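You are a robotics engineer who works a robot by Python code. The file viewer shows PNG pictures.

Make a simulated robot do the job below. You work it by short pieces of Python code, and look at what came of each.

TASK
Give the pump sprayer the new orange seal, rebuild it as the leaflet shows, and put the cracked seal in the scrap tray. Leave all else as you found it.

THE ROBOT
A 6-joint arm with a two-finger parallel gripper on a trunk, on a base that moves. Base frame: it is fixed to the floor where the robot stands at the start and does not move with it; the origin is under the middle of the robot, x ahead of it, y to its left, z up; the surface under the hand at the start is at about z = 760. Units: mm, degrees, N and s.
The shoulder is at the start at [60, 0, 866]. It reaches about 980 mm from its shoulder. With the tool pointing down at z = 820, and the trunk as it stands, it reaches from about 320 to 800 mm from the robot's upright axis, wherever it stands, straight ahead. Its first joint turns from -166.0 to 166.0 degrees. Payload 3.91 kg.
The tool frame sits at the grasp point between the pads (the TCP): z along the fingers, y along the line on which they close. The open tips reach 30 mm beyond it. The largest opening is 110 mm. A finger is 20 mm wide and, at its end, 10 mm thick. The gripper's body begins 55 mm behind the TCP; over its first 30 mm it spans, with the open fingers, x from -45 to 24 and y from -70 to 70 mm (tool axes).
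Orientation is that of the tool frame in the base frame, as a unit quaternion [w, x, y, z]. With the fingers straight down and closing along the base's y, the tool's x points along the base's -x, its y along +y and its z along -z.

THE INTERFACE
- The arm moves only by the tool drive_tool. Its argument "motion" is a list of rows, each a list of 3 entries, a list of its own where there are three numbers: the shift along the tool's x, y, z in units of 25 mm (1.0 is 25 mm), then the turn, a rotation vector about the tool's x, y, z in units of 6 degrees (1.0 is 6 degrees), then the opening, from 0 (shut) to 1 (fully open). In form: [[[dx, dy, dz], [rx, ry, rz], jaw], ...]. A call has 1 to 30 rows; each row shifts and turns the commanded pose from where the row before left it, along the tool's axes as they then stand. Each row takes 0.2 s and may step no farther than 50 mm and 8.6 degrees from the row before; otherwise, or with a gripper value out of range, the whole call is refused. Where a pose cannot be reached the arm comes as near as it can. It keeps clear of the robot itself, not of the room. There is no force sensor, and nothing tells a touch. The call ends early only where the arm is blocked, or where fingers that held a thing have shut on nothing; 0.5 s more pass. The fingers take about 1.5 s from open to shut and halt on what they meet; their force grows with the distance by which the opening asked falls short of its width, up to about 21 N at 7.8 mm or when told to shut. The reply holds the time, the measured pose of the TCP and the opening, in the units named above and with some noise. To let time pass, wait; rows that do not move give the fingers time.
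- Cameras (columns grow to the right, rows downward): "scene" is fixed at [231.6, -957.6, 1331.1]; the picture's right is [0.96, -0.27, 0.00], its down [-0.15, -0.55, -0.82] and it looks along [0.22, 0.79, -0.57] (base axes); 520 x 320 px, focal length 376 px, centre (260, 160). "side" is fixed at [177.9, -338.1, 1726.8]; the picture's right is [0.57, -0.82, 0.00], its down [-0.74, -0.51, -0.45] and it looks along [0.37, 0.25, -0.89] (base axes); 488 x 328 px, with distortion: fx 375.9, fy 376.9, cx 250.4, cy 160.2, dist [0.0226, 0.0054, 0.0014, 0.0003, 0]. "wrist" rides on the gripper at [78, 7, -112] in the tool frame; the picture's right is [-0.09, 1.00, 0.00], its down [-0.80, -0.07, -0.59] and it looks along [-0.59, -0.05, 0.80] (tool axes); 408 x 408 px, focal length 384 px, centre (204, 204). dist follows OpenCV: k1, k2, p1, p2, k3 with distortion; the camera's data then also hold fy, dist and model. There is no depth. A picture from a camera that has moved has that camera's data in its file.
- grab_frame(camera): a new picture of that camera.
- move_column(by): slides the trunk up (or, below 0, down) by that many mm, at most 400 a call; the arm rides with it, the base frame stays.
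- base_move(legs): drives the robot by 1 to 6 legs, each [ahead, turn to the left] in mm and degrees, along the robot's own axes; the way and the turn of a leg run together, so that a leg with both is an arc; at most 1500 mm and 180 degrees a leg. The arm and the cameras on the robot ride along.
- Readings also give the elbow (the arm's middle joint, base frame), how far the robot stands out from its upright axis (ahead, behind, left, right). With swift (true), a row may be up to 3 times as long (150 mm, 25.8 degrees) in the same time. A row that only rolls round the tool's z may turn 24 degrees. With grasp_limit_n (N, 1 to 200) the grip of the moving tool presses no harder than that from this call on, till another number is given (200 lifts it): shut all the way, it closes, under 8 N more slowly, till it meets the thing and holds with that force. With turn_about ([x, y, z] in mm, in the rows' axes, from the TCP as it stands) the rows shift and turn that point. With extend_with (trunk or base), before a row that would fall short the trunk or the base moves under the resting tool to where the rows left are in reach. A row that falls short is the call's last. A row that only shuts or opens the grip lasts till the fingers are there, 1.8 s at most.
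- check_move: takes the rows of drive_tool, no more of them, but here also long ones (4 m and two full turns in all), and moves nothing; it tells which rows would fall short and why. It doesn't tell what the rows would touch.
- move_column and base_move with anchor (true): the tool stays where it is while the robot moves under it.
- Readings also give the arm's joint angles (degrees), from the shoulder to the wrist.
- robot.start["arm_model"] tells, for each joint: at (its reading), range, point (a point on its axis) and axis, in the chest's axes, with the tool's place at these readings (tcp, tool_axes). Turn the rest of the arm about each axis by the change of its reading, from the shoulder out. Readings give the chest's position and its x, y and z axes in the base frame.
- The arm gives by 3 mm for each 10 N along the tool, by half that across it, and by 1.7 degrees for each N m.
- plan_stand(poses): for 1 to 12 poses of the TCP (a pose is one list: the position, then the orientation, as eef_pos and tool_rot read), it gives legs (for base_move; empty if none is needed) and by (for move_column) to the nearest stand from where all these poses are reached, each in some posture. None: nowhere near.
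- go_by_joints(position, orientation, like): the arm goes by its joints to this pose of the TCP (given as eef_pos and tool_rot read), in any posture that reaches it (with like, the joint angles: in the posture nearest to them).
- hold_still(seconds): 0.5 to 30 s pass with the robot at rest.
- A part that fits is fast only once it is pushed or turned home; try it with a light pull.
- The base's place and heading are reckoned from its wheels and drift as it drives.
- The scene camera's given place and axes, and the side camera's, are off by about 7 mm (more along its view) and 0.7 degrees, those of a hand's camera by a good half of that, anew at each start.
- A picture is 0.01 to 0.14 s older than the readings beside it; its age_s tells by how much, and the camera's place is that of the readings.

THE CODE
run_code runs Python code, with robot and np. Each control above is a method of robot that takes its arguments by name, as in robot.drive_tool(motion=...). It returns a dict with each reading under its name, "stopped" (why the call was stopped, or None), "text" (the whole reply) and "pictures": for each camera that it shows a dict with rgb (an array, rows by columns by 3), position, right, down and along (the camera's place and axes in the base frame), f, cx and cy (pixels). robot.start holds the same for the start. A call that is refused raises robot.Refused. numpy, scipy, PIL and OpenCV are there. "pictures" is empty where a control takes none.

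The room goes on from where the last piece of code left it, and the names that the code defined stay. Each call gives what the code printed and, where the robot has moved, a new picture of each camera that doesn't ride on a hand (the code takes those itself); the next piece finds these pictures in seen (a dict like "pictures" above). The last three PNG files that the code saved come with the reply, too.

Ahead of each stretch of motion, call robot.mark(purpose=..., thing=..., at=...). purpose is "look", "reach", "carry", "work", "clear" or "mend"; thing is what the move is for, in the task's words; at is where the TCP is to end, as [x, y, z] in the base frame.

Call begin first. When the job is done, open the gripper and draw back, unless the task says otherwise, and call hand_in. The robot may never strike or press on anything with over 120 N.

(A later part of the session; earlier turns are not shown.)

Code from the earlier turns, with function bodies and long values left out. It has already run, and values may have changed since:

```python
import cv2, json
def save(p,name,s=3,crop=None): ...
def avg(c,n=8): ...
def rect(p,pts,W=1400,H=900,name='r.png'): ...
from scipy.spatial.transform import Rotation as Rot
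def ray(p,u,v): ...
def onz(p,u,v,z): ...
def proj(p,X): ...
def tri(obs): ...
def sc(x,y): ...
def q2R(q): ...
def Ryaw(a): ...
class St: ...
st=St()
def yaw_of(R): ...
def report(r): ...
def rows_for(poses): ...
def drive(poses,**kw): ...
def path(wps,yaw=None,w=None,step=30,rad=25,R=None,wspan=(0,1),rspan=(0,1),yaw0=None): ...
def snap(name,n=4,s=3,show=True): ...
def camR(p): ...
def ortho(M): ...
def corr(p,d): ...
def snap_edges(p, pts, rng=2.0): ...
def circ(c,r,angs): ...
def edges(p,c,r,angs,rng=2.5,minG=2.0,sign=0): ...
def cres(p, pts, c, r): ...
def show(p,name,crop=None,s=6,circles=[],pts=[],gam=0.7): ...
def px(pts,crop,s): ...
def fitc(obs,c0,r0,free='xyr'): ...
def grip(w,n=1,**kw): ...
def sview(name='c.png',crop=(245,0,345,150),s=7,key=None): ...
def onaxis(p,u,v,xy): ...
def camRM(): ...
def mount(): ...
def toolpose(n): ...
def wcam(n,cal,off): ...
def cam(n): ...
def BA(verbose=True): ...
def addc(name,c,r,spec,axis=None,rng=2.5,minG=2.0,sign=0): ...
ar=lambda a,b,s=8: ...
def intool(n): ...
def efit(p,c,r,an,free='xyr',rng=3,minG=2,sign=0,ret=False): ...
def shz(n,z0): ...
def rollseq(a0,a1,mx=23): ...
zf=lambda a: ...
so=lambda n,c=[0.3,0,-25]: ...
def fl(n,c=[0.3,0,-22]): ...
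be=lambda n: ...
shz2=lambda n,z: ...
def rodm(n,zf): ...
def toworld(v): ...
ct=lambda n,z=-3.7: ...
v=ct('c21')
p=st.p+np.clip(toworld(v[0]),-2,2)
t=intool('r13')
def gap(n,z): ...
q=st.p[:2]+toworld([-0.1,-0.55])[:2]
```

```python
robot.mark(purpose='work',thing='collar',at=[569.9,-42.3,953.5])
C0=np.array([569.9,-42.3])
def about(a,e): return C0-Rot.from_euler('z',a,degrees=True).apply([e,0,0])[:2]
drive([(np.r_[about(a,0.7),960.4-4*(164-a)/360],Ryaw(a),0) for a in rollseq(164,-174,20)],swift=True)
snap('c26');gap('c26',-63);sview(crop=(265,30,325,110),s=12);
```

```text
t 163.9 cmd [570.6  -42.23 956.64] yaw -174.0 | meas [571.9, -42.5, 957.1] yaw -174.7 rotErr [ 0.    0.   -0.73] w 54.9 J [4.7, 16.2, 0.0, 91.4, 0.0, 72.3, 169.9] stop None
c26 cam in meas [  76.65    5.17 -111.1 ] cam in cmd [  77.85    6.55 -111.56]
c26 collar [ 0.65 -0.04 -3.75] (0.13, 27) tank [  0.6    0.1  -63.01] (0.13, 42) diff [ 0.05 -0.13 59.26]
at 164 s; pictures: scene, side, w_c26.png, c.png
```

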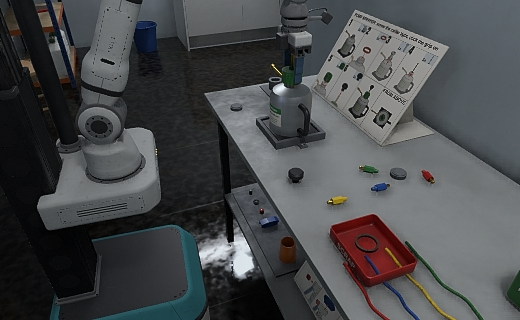

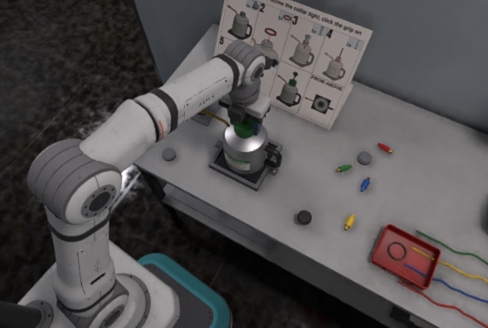

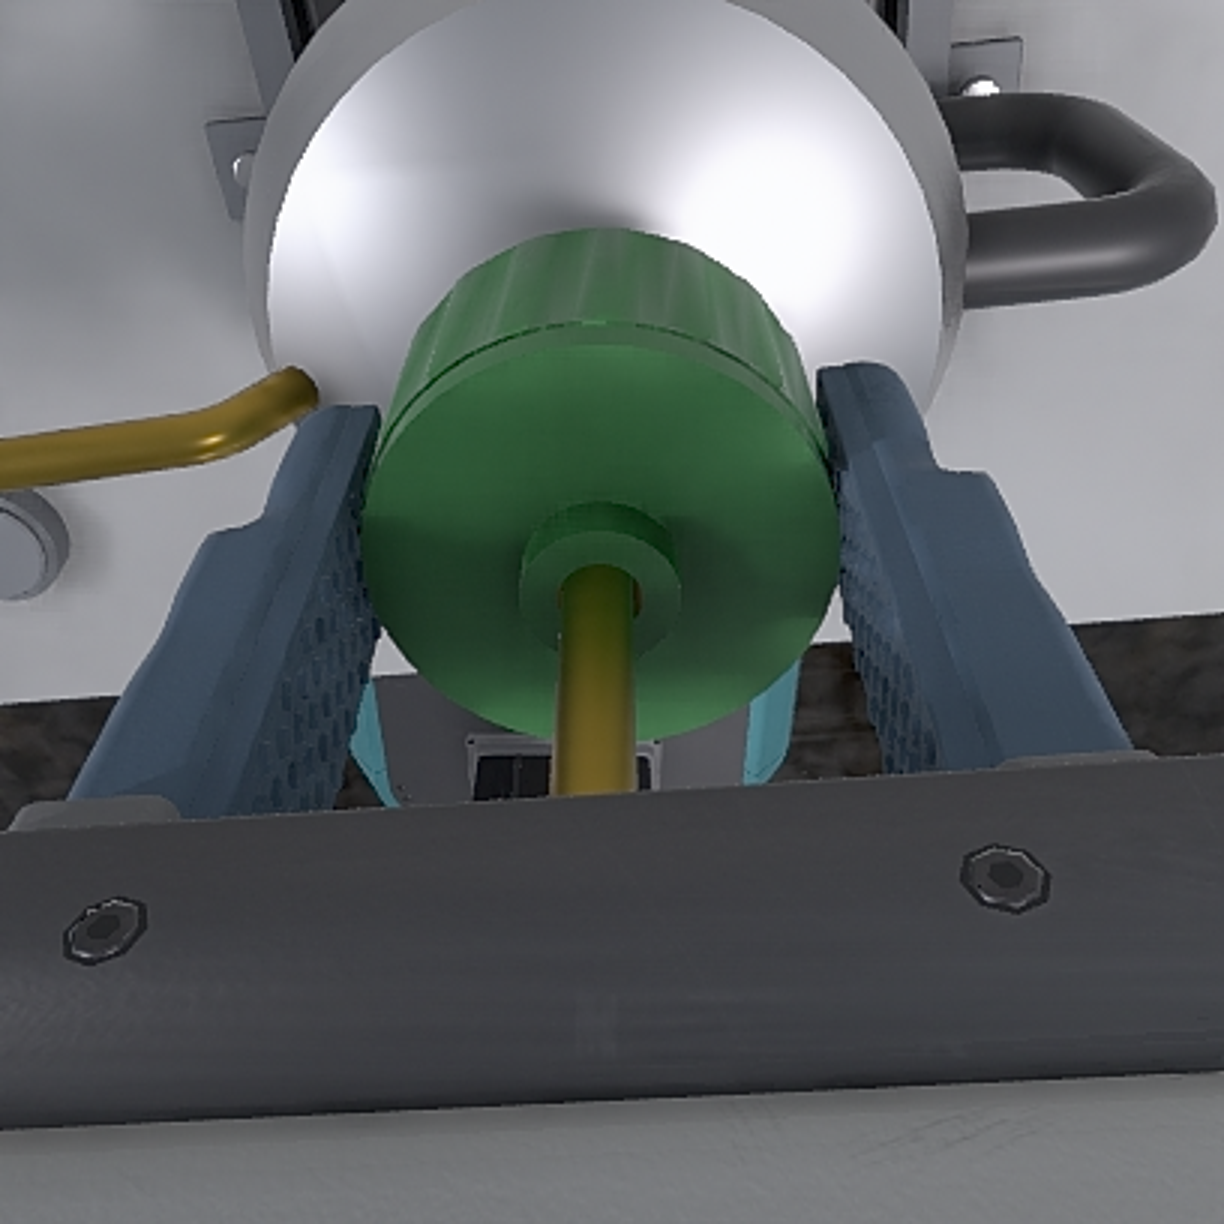

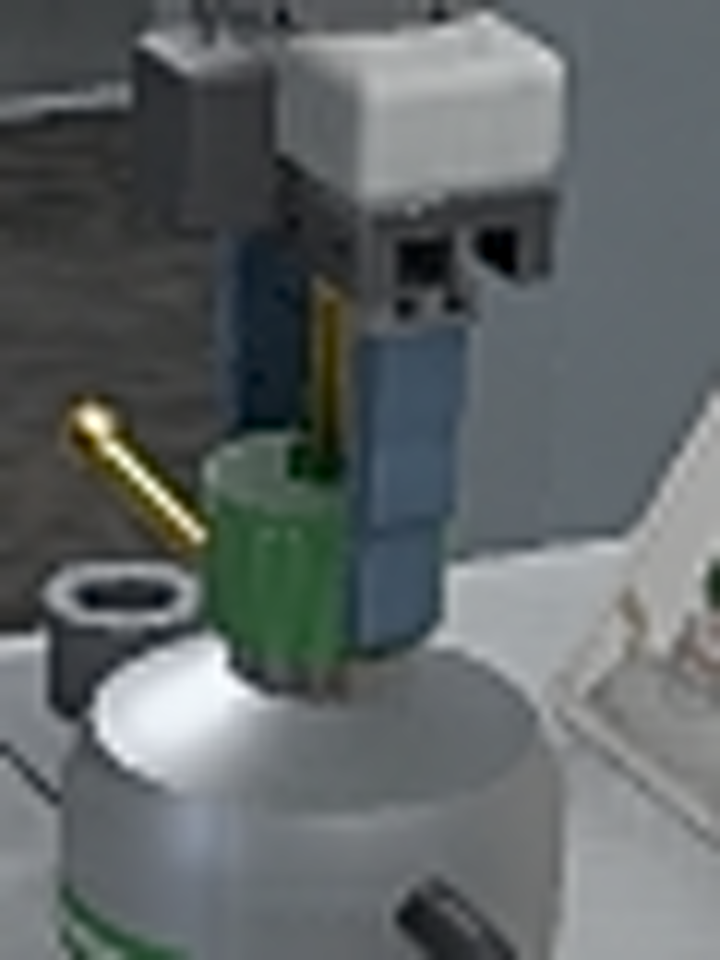

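```python
p=np.r_[C0,957.8]
drive([(st.p,st.R,66/110),(p,Ryaw(-168),66/110)]+[(p,Ryaw(a),66/110) for a in rollseq(-174,90)[1:]]+[(p,Ryaw(90),0)])
snap('c27',show=False);a,b=gap('c27',-63)
e=float(np.clip(a[0],-1,1));C0=p[:2]+Rot.from_euler('z',90,degrees=True).apply([e,0,0])[:2];print(C0)
drive([(np.r_[about(a,e),957.6-4*(90-a)/360],Ryaw(a),0) for a in rollseq(90,-174,20)],swift=True)
snap('c28');gap('c28',-60);
```

```text
t 168.6 cmd [569.9 -42.3 957.8] yaw 90.0 | meas [570.4, -42.5, 956.5] yaw 89.8 rotErr [ 0.    0.16 -0.16] w 54.1 J [4.8, 16.3, 0.0, 91.3, 0.0, 72.6, -94.7] stop None
c27 cam in meas [  78.12    8.1  -112.18] cam in cmd [  78.3    7.5 -110.9]
c27 collar [ 0.09  0.05 -4.37] (0.16, 34) tank [  0.12  -0.13 -63.47] (0.15, 38) diff [-0.03  0.17 59.1 ]
[569.9  -42.21]
t 172.2 cmd [569.99 -42.2  954.67] yaw -174.0 | meas [569.9, -42.4, 956.0] yaw -174.3 rotErr [-0.11 -0.12 -0.27] w 54.1 J [4.7, 16.2, 0.0, 91.9, -0.2, 71.9, 169.7] stop None
c28 cam in meas [  79.22    7.05 -109.54] cam in cmd [  78.87    7.39 -111.03]
c28 collar [ 0.14  0.02 -4.38] (0.15, 32) tank [  0.08  -0.04 -60.61] (0.14, 38) diff [ 0.06  0.06 56.23]
at 172 s; pictures: scene, side, w_c28.png
```

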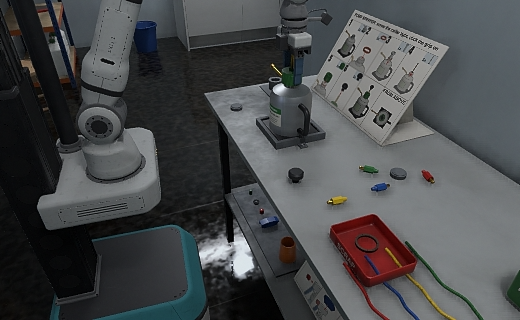

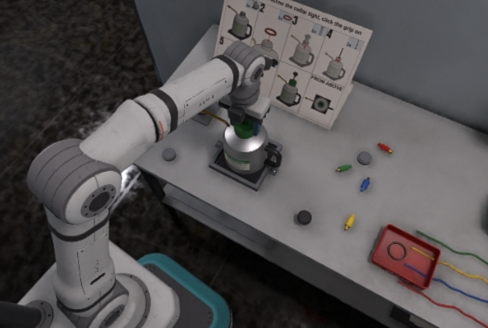

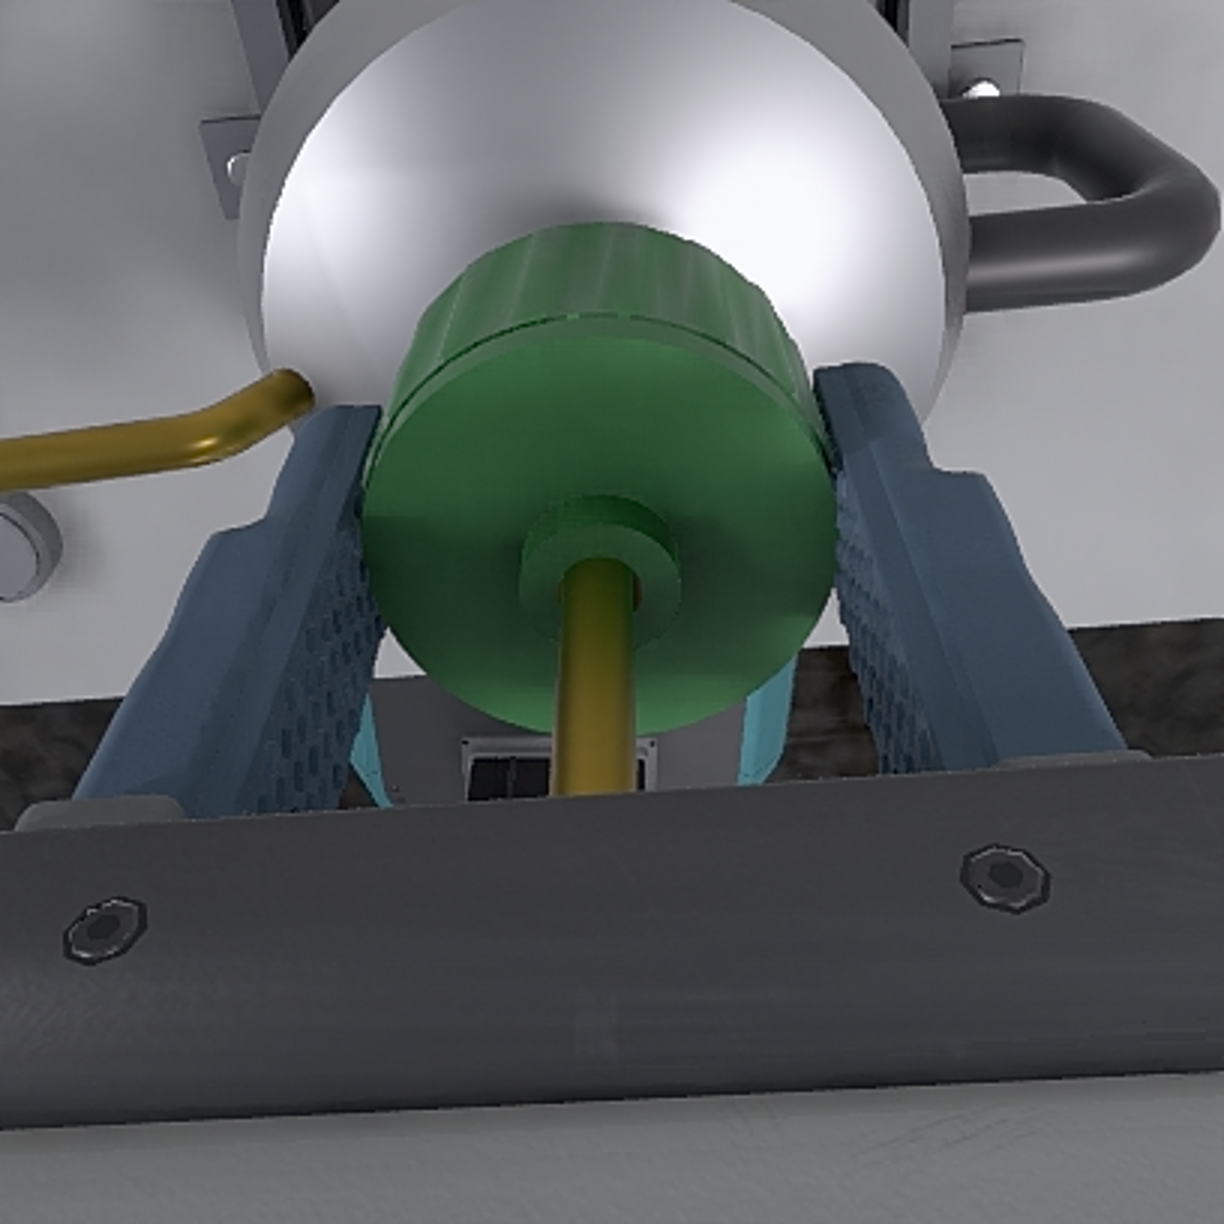

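```python
def ribs(n):
    t=intool(n);an=np.arange(125,235,0.25);zs=np.arange(-42,-6,0.25)
    U=np.array([proj(t,circ([0,0,z],28,an)) for z in zs]).astype(np.float32)
    return cv2.remap(t['rgb'].astype(np.float32),U[...,0]-.5,U[...,1]-.5,cv2.INTER_CUBIC)
def ribpic(ns):
    im=np.vstack([ribs(n) for n in ns]);save(np.clip((np.clip(im,0,255)/160)**0.7*255,0,255),'c.png',2)
p=np.r_[C0,954.6]
drive([(st.p,st.R,66/110),(p,Ryaw(-168),66/110)]+[(p,Ryaw(a),66/110) for a in rollseq(-174,60)[1:]]+[(p,Ryaw(60),0)])
snap('c29',show=False);a,b=gap('c29',-60)
e=float(np.clip(a[0],-1,1));C0=p[:2]+Rot.from_euler('z',60,degrees=True).apply([e,0,0])[:2];print(C0)
pose=lambda a:(np.r_[about(a,e),954.4-min(1.5,4*(60-a)/360)],Ryaw(a),0)
drive([pose(a) for a in (54,42,24,5,-14,-30,-42,-50)],swift=True)
snap('c30',show=False);gap('c30',-59)
drive([pose(a) for a in (-56,-62,-67,-72,-76)])
snap('c31');gap('c31',-59);ribpic(['c29','c30','c31'])
```

```text
t 176.7 cmd [569.9  -42.21 954.6 ] yaw 60.0 | meas [570.8, -41.5, 954.8] yaw 59.9 rotErr [ 0.2   0.11 -0.1 ] w 54.1 J [4.8, 16.3, 0.0, 91.8, 0.2, 72.0, -64.8] stop None
c29 cam in meas [  78.62    7.97 -110.13] cam in cmd [  77.76    7.3  -110.2 ]
c29 collar [-0.19 -0.02 -3.97] (0.13, 40) tank [ -0.38  -0.06 -60.09] (0.16, 35) diff [ 0.19  0.04 56.12]
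[569.8  -42.37]
t 178.7 cmd [569.93 -42.52 953.18] yaw -50.0 | meas [569.8, -42.9, 953.4] yaw -50.2 rotErr [ 0.06 -0.15 -0.21] w 54.1 J [4.8, 16.2, 0.0, 92.2, 0.1, 71.4, 45.5] stop None
c30 cam in meas [  79.56    5.74 -110.96] cam in cmd [  79.44    5.39 -111.12]
c30 collar [-0.19  0.01 -3.96] (0.14, 42) tank [ -0.37  -0.07 -58.87] (0.17, 38) diff [ 0.19  0.08 54.91]
t 180.0 cmd [569.85 -42.56 952.9 ] yaw -76.0 | meas [569.6, -43.0, 953.2] yaw -75.3 rotErr [-0.16 -0.02  0.7 ] w 54.1 J [4.7, 16.1, 0.0, 92.3, -0.2, 71.4, 70.6] stop None
c31 cam in meas [  78.88    4.71 -110.92] cam in cmd [  78.87    3.43 -111.  ]
c31 collar [-0.13  0.02 -3.99] (0.14, 41) tank [ -0.43  -0.04 -58.5 ] (0.15, 37) diff [ 0.29  0.05 54.51]
at 180 s; pictures: scene, side, w_c31.png, c.png
```

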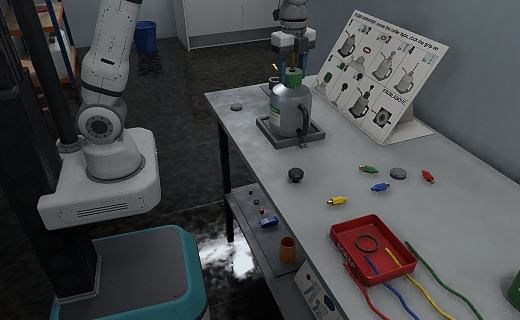

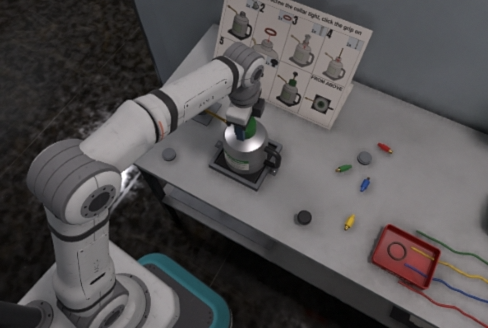

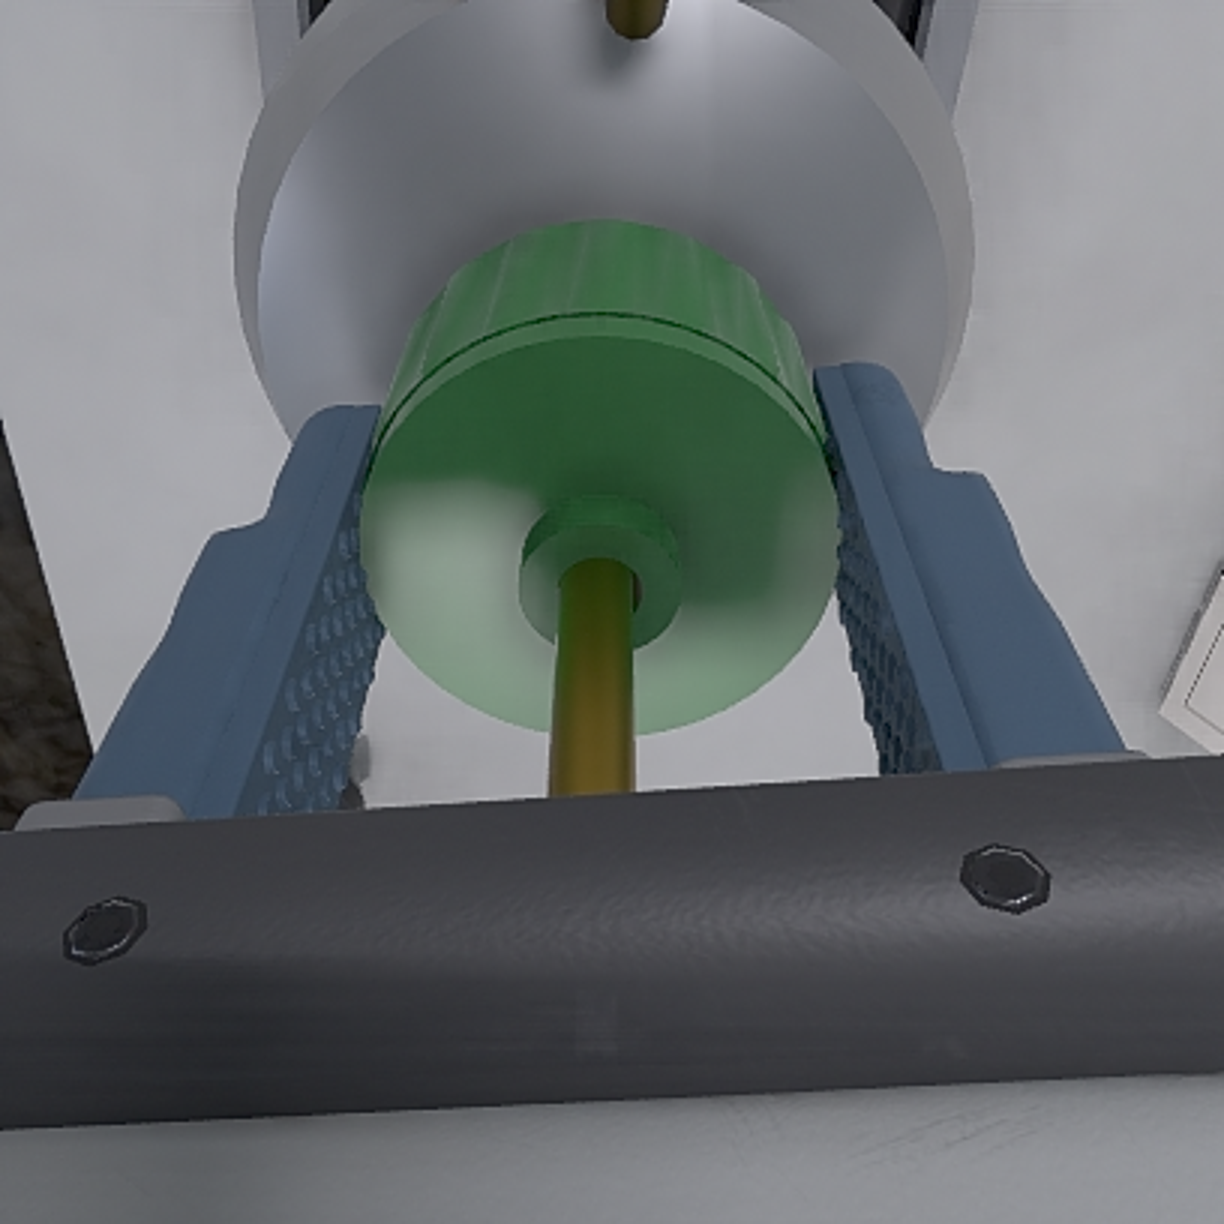

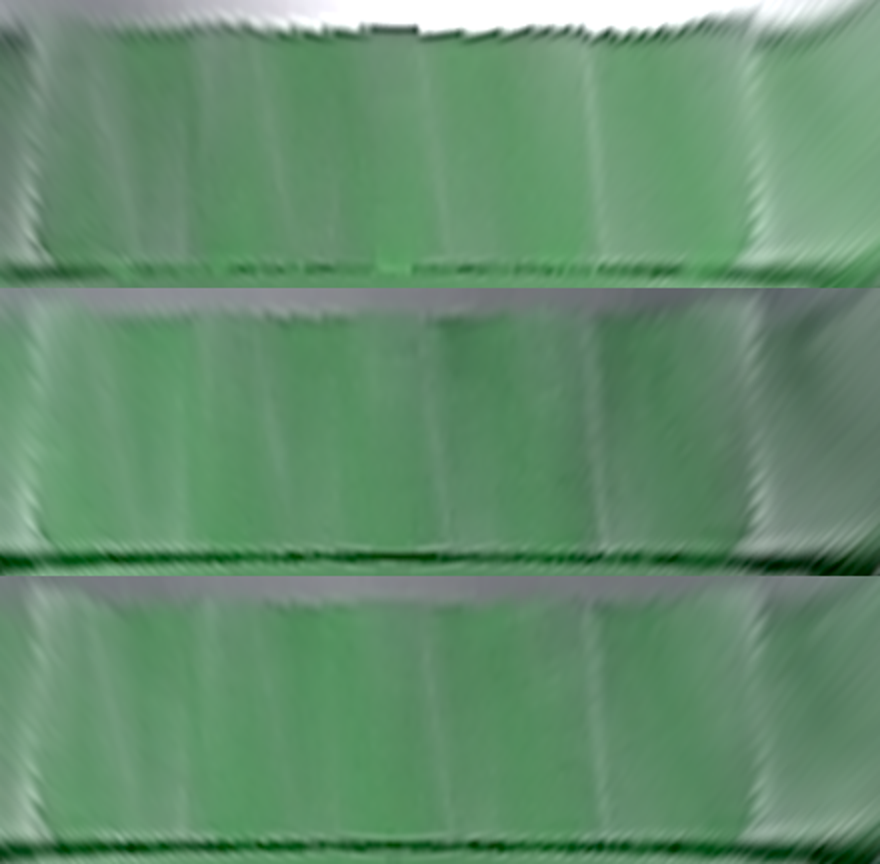

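```python
drive([pose(a) for a in (-79,-82)])
snap('c32',show=False);gap('c32',-59)
if yaw_of(q2R(st.last['tool_rot']))+82<1.6:
    drive([pose(a) for a in (-85,-88)])
snap('c33');gap('c33',-59);ribpic(['c30','c31','c32','c33'])
```

```text
t 180.6 cmd [569.83 -42.56 952.9 ] yaw -82.0 | meas [569.5, -42.7, 953.1] yaw -80.8 rotErr [-0.24 -0.1   1.24] w 54.3 J [4.7, 16.1, 0.0, 92.3, -0.2, 71.4, 76.2] stop None
c32 cam in meas [  78.98    5.55 -110.54] cam in cmd [  79.47    3.36 -110.4 ]
c32 collar [ 0.18  0.11 -3.93] (0.12, 42) tank [ -0.13   0.05 -58.21] (0.13, 34) diff [ 0.31  0.06 54.28]
t 181.3 cmd [569.81 -42.56 952.9 ] yaw -88.0 | meas [569.5, -41.5, 953.5] yaw -86.5 rotErr [-0.32 -0.17  1.49] w 54.3 J [4.6, 16.2, 0.0, 92.3, -0.3, 71.4, 82.0] stop None
c33 cam in meas [  78.71    5.32 -109.24] cam in cmd [  80.52    2.7  -109.4 ]
c33 collar [ 0.67  0.07 -4.01] (0.16, 42) tank [  0.26   0.02 -58.32] (0.16, 36) diff [ 0.42  0.05 54.31]
at 181 s; pictures: scene, side, w_c33.png, c.png
```

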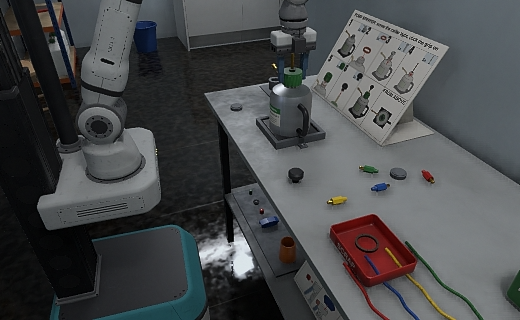

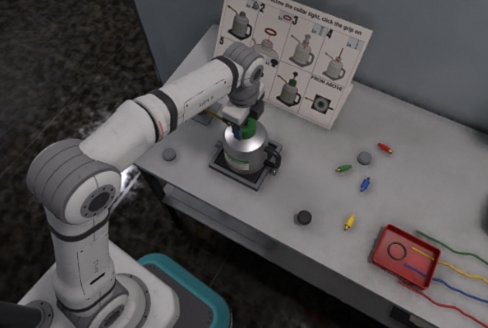

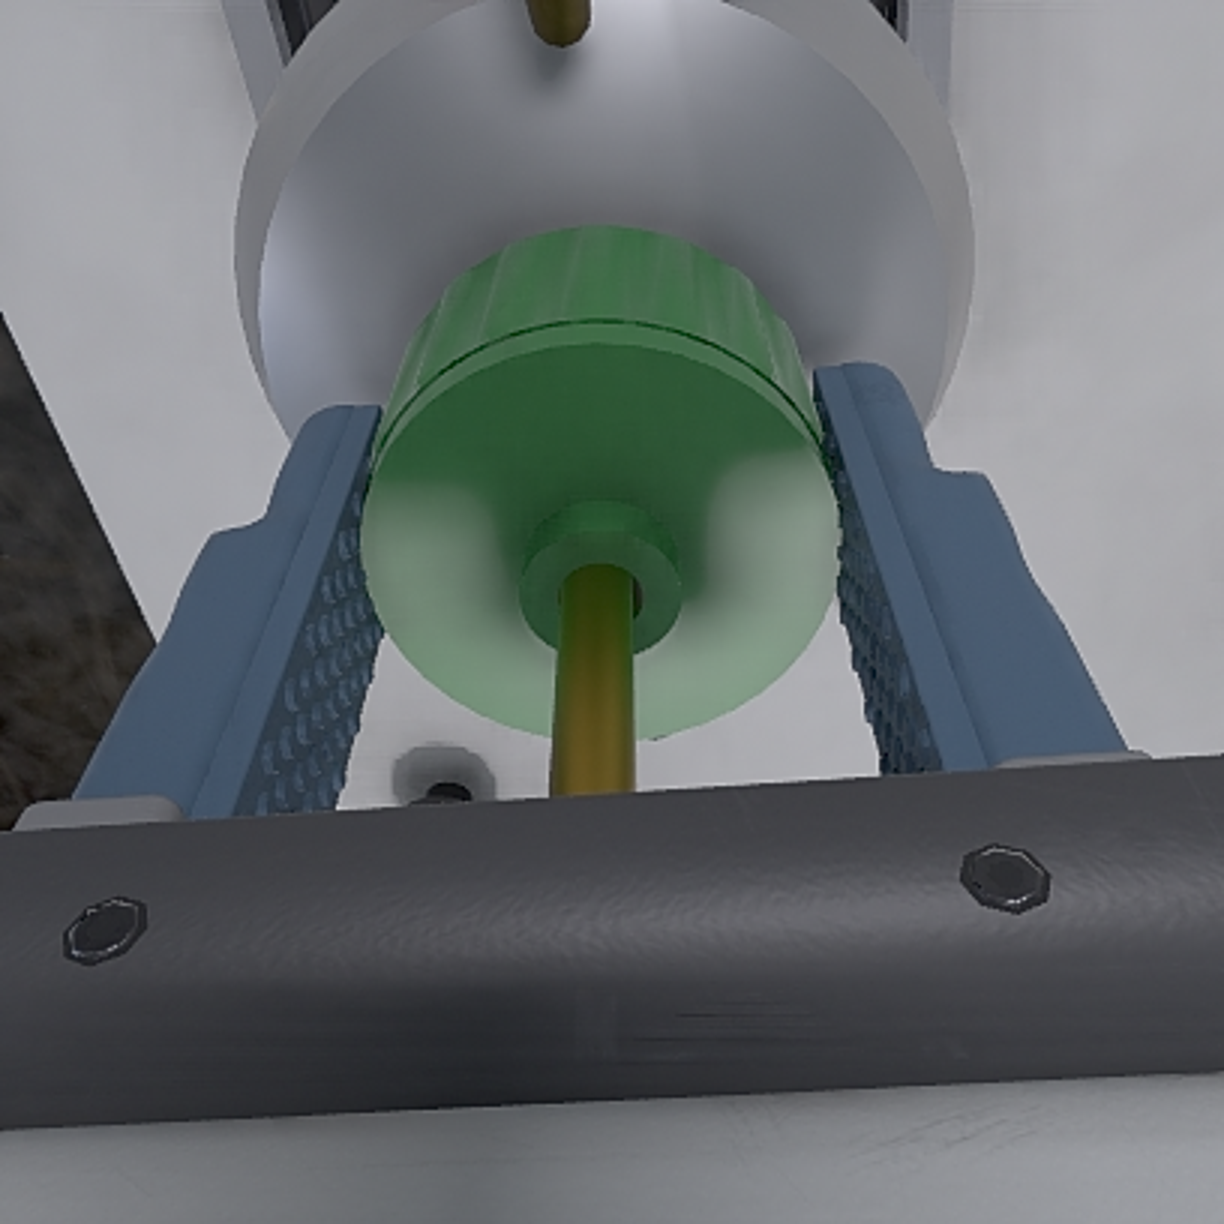

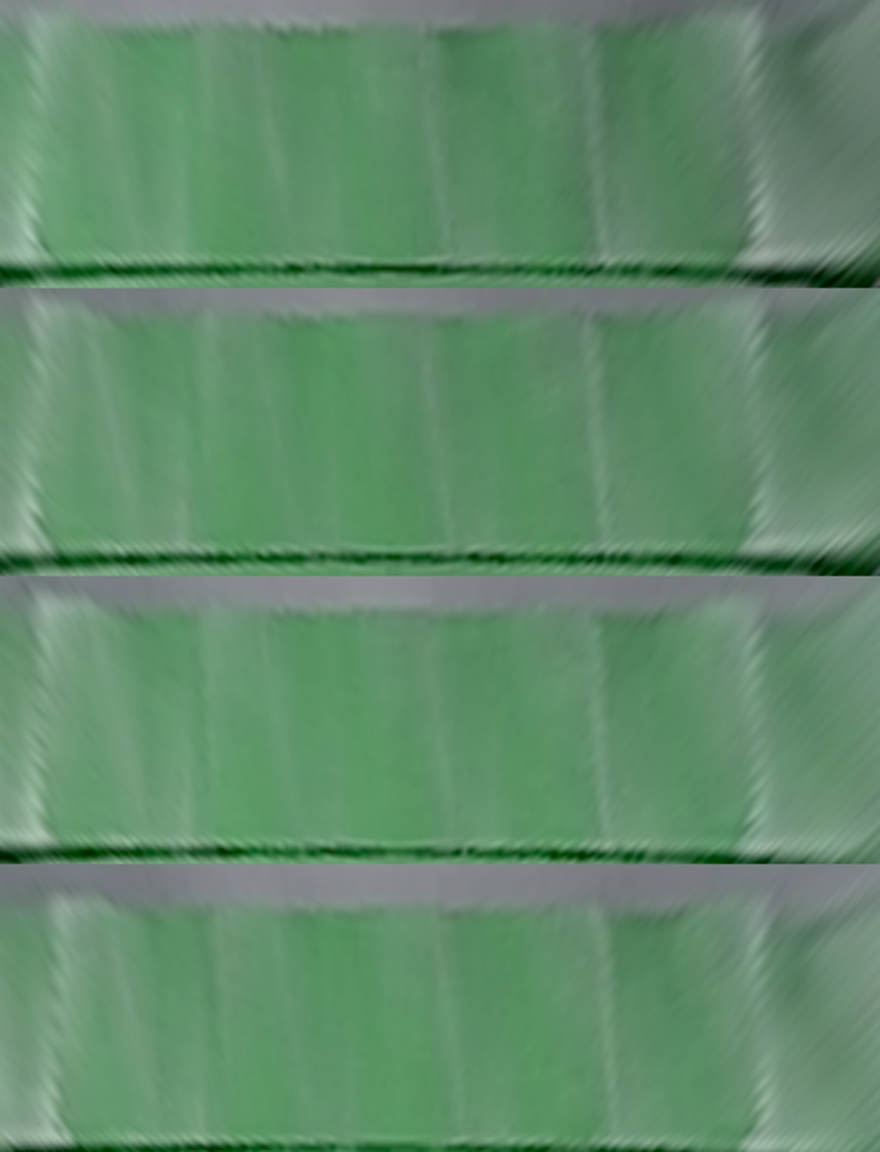

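```python
robot.mark(purpose='clear',thing='collar',at=[569.8,-42.5,1045])
grip(66)
snap('c34',show=False);gap('c34',-58)
robot.mark(purpose='reach',thing='pump grip',at=[504.3,-275.2,796])
drive(path([[569.8,-42.5,1065],[520,-220,1030],[504.3,-275.2,900],[504.3,-275.2,830]],yaw=0,w=58,step=36,rad=35,rspan=(0.12,1),wspan=(0.4,0.6)))
snap('g4',show=False)
kn=lambda n,z=-6:efit(intool(n),[0,0,z],15,ar(115,245,5),'xyz',4,1.0)
kn2=lambda n,z=-6:efit(intool(n),[0,0,z],15,ar(115,245,5),'xy',4,1.0)
print(kn('g4',-40),kn2('g4',-40))
drive(path([[504.3,-275.2,796.5]],w=52,step=12))
snap('g5');print(kn('g5'),kn2('g5'),kn2('s3'))
```

```text
t 182.1 cmd [569.81 -42.56 952.9 ] yaw -88.0 | meas [569.1, -43.3, 952.7] yaw -88.2 rotErr [-0.32 -0.01 -0.22] w 66.2 J [4.7, 16.2, 0.0, 92.3, -0.3, 71.4, 83.5] stop None
c34 cam in meas [  78.43    5.75 -110.65] cam in cmd [  78.33    5.33 -110.  ]
c34 collar [-0.33  0.23 -3.72] (0.16, 40) tank [ -0.72   0.17 -58.07] (0.19, 38) diff [ 0.39  0.06 54.35]
t 185.9 cmd [ 504.3 -275.2  830. ] yaw -0.0 | meas [504.1, -274.1, 830.9] yaw -0.2 rotErr [ 0.23  0.11 -0.23] w 57.8 J [31.8, 23.9, 0.0, 100.9, 0.1, 55.3, -31.6] stop None
g4 cam in meas [  79.74    6.32 -109.02] cam in cmd [  79.7    7.3 -110.1]
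(array([ -0.11,  -0.39, -38.47,  15.  ]), 0.16, 27) (array([  0.47,  -0.47, -40.  ,  15.  ]), 0.16, 27)
t 187.1 cmd [ 504.3 -275.2  796.5] yaw -0.0 | meas [503.2, -275.5, 796.4] yaw -0.2 rotErr [ 0.23  0.11 -0.23] w 52.1 J [31.8, 26.5, 0.0, 102.9, 0.1, 50.8, -31.5] stop None
g5 cam in meas [  79.26    9.23 -112.11] cam in cmd [  80.1    8.8 -112.2]
(array([ 1.11, -0.85, -7.63, 15.  ]), 0.15, 20) (array([ 0.28, -0.67, -6.  , 15.  ]), 0.14, 19) (array([-1.3 , -0.21, -6.  , 15.  ]), 0.16, 26)
at 187 s; pictures: scene, side, w_g5.png
```

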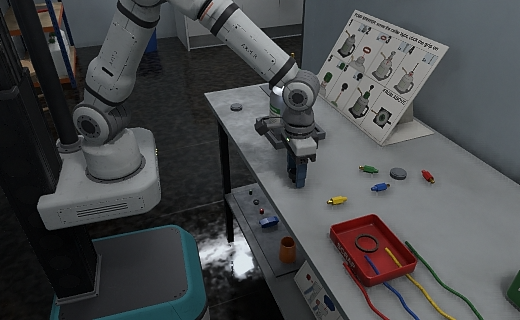

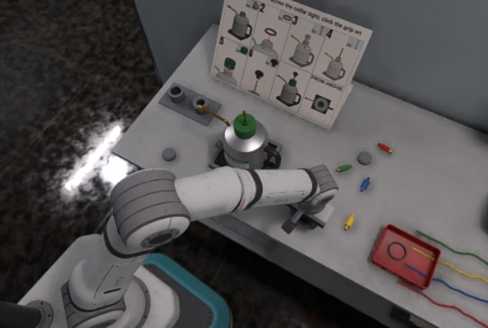

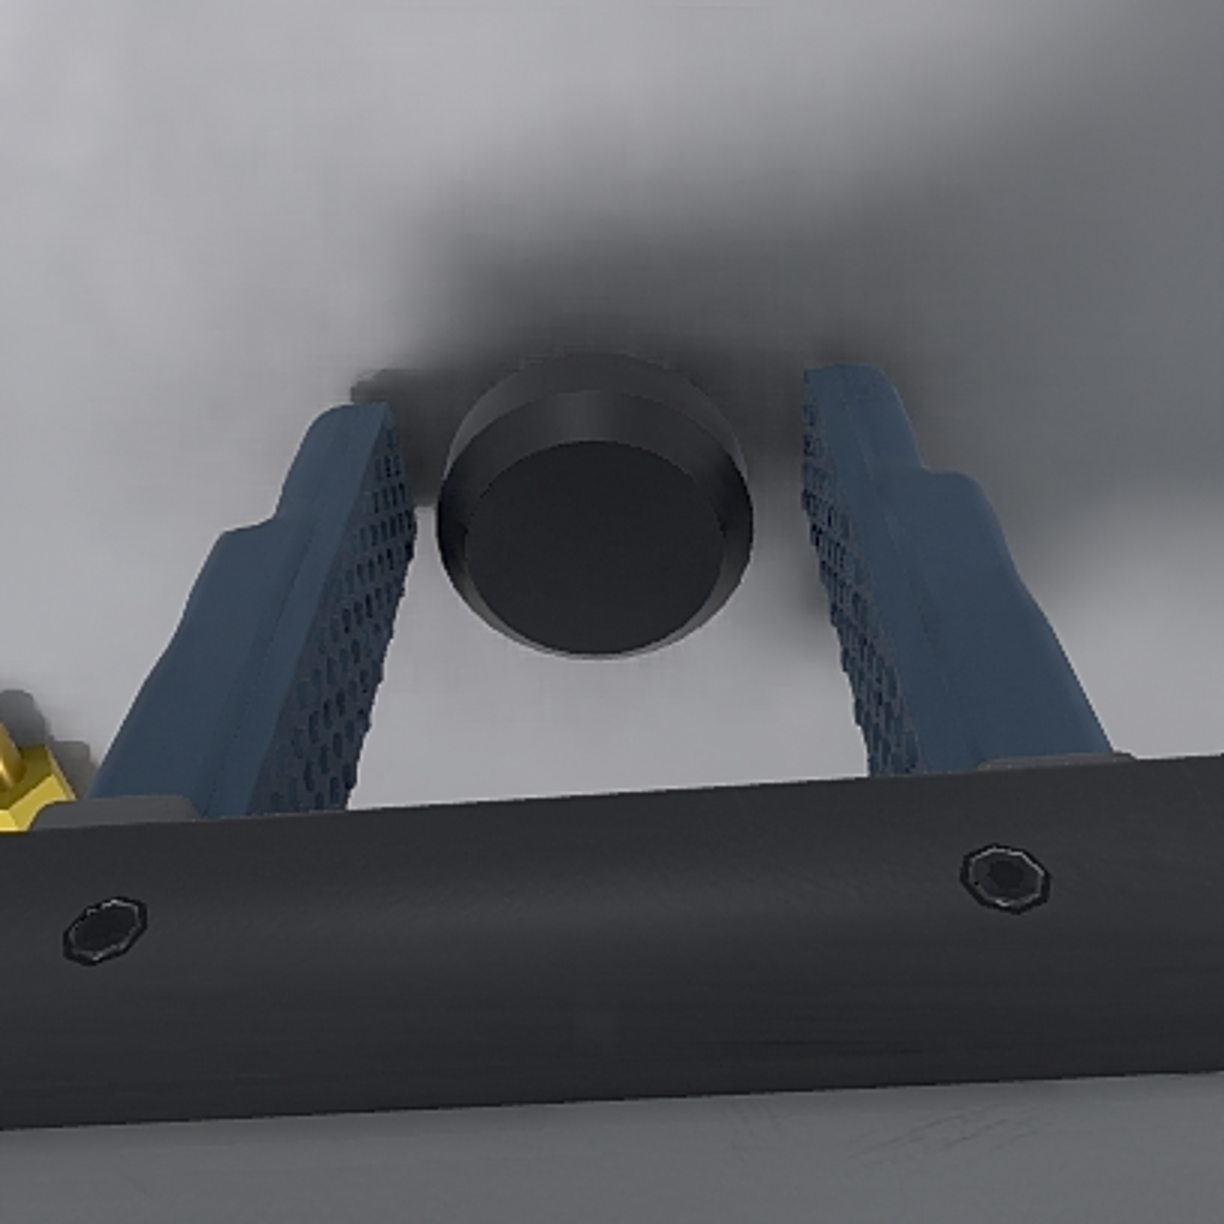

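```python
p=np.array([504.7,-275.8,796.5])
drive([(p,st.R,44/110),(p,st.R,0)])
robot.mark(purpose='carry',thing='pump grip',at=[569.6,-42.4,1022])
drive(path([[*p[:2],930],[548,-140,1090],[569.6,-42.4,1095],[569.6,-42.4,1074]],step=36,rad=45))
snap('g6');print(kn('g6'),kn2('g6'),kn2('s5'))
t=intool('g6');print(shz2('g6',-178.5),efit(t,[0,0,-124],27.34,np.r_[ar(-85,-35,4),ar(35,85,4)],'xyz',3))
show(t,'c2.png',(160,40,245,150),10,circles=[([0,0,-75.3],4),([0,0,-124+6],9)])
def kfit(n):
    t=intool(n);print(n,'top',efit(t,[0,0,-6.3],15,ar(115,245,5),'xy',5,1.0),'low edge',efit(t,[0,0,-20.5],18.7,ar(135,225,5),'xy',5,3,sign=1),'far edge',efit(t,[0,0,-11],18.7,ar(-55,55,5),'xy',5,3,sign=1))
kfit('g6');kfit('s5');kfit('s3')
```

```text
t 188.1 cmd [ 504.7 -275.8  796.5] yaw -0.0 | meas [503.8, -274.9, 797.3] yaw -0.2 rotErr [ 0.23  0.11 -0.23] w 36.3 J [31.8, 26.5, 0.0, 102.8, 0.1, 50.8, -31.5] stop None
t 191.7 cmd [ 569.6  -42.4 1074. ] yaw -0.0 | meas [569.3, -41.3, 1073.8] yaw -0.2 rotErr [ 0.23  0.11 -0.23] w 36.3 J [4.6, 15.1, 0.0, 74.9, 0.1, 90.1, -4.3] stop None
g6 cam in meas [  80.45    8.12 -111.11] cam in cmd [  80.5    9.1 -111.1]
(array([ 0.64, -0.05, -6.6 , 15.  ]), 0.15, 26) (array([ 0.34,  0.01, -6.  , 15.  ]), 0.12, 24) (array([-1.3 , -0.22, -6.  , 15.  ]), 0.17, 26)
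(array([   0.45,   -1.71, -179.3 ,   51.87]), 0.17, 41) (array([   0.58,   -1.67, -124.64,   27.34]), 0.12, 26)
g6 top (array([ 0.49, -0.01, -6.3 , 15.  ]), 0.14, 25) low edge (array([  0.18,  -0.07, -20.5 ,  18.7 ]), 0.08, 16) far edge (array([  0.54,  -1.23, -11.  ,  18.7 ]), 0.21, 14)
s5 top (array([-1.15, -0.23, -6.3 , 15.  ]), 0.15, 25) low edge (array([ -1.43,  -0.13, -20.5 ,  18.7 ]), 0.17, 19) far edge (array([ -0.9 ,  -1.41, -11.  ,  18.7 ]), 0.3, 15)
s3 top (array([-1.15, -0.23, -6.3 , 15.  ]), 0.14, 24) low edge (array([ -1.47,  -0.05, -20.5 ,  18.7 ]), 0.14, 10) far edge (array([ -0.1 ,  -0.01, -11.  ,  18.7 ]), 0.21, 16)
at 192 s; pictures: scene, side, w_g6.png, c2.png
```

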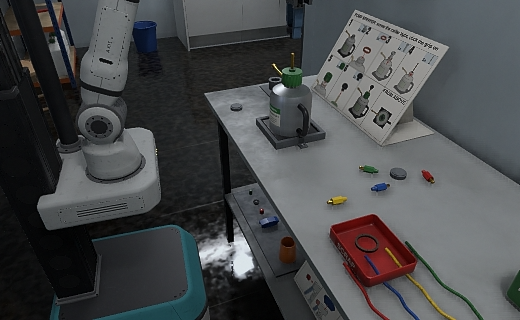

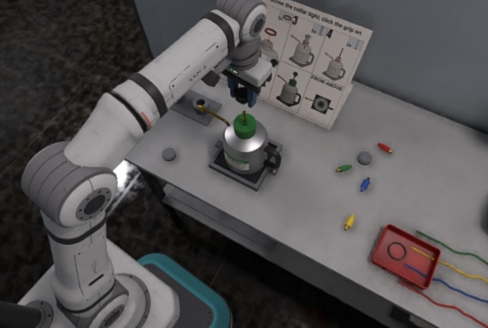

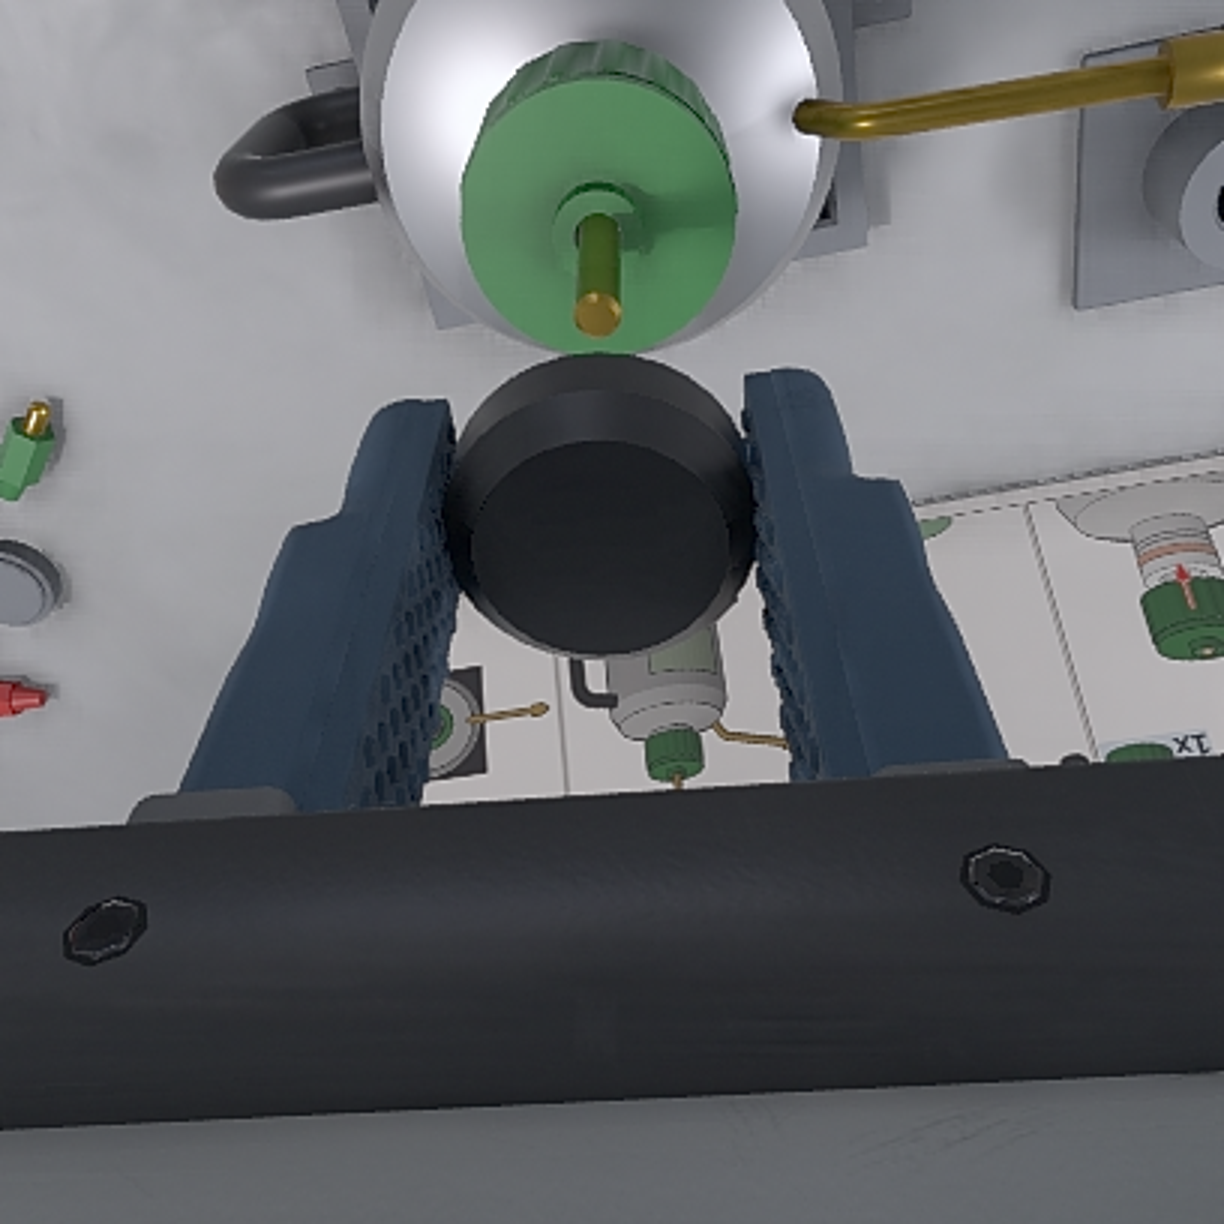

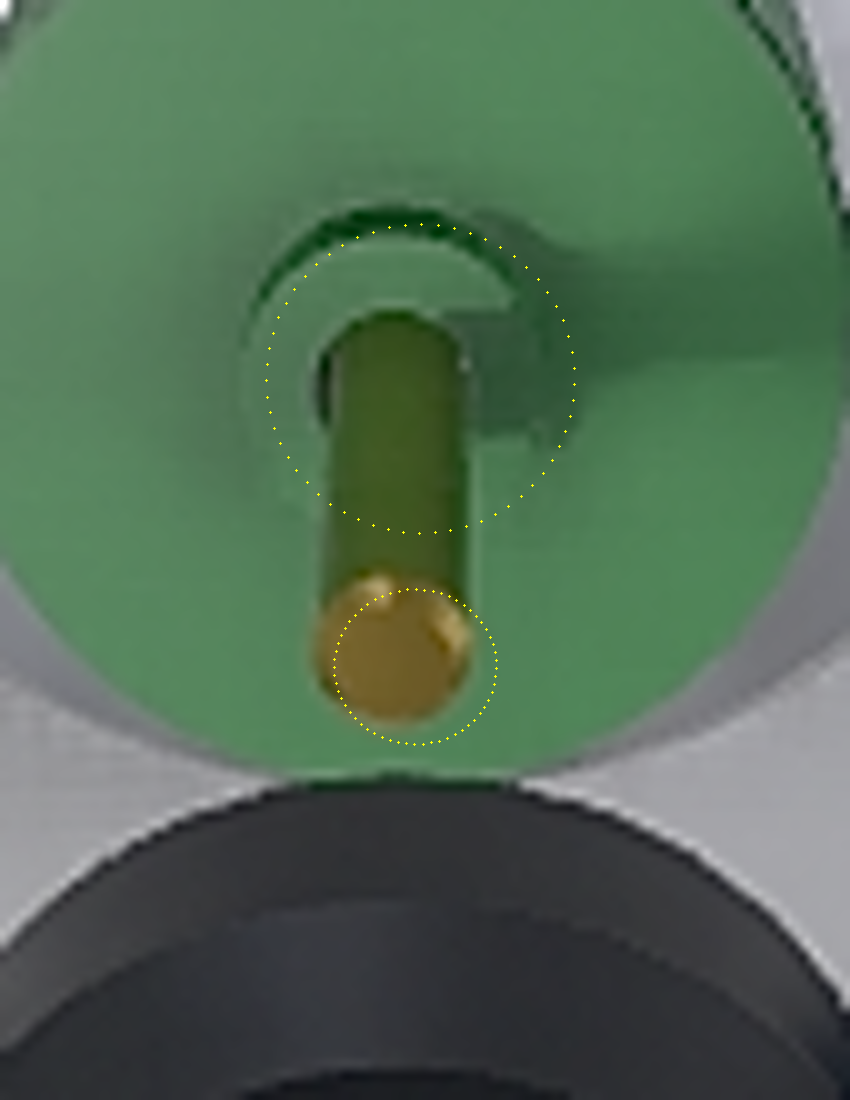

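```python
t=intool('g6');print('rod',efit(t,[-0.3,-1.1,-77],4,ar(-100,100,10),'xy',1.5))
def col(n,z): return efit(intool(n),[0,0,z],27.34,np.r_[ar(-88,-55,3),ar(55,88,3),ar(150,210,5)],'xy',2.5)
print('seated before',shz2('s3',-126.5))
drive(path([[569.0,-43.4,1041]],step=9))
snap('g7');b=shz2('g7',-146);print(b,col('g7',b[0][2]+54.4));sview(crop=(265,10,325,90),s=12);
```

```text
rod (array([ -0.5 ,  -1.16, -77.  ,   4.  ]), 0.17, 19)
seated before (array([  -1.9 ,    1.53, -126.59,   51.87]), 0.14, 35)
t 193.1 cmd [ 569.   -43.4 1041. ] yaw -0.0 | meas [569.3, -43.5, 1041.3] yaw -0.2 rotErr [ 0.23  0.11 -0.23] w 36.3 J [4.9, 14.9, 0.0, 80.4, 0.1, 84.9, -4.6] stop None
g7 cam in meas [  79.35    7.62 -110.21] cam in cmd [  78.8    7.4 -110.7]
(array([   0.69,    0.74, -146.44,   51.87]), 0.13, 39) (array([  0.73,   0.75, -92.04,  27.34]), 0.16, 33)
at 193 s; pictures: scene, side, w_g7.png, c.png
```

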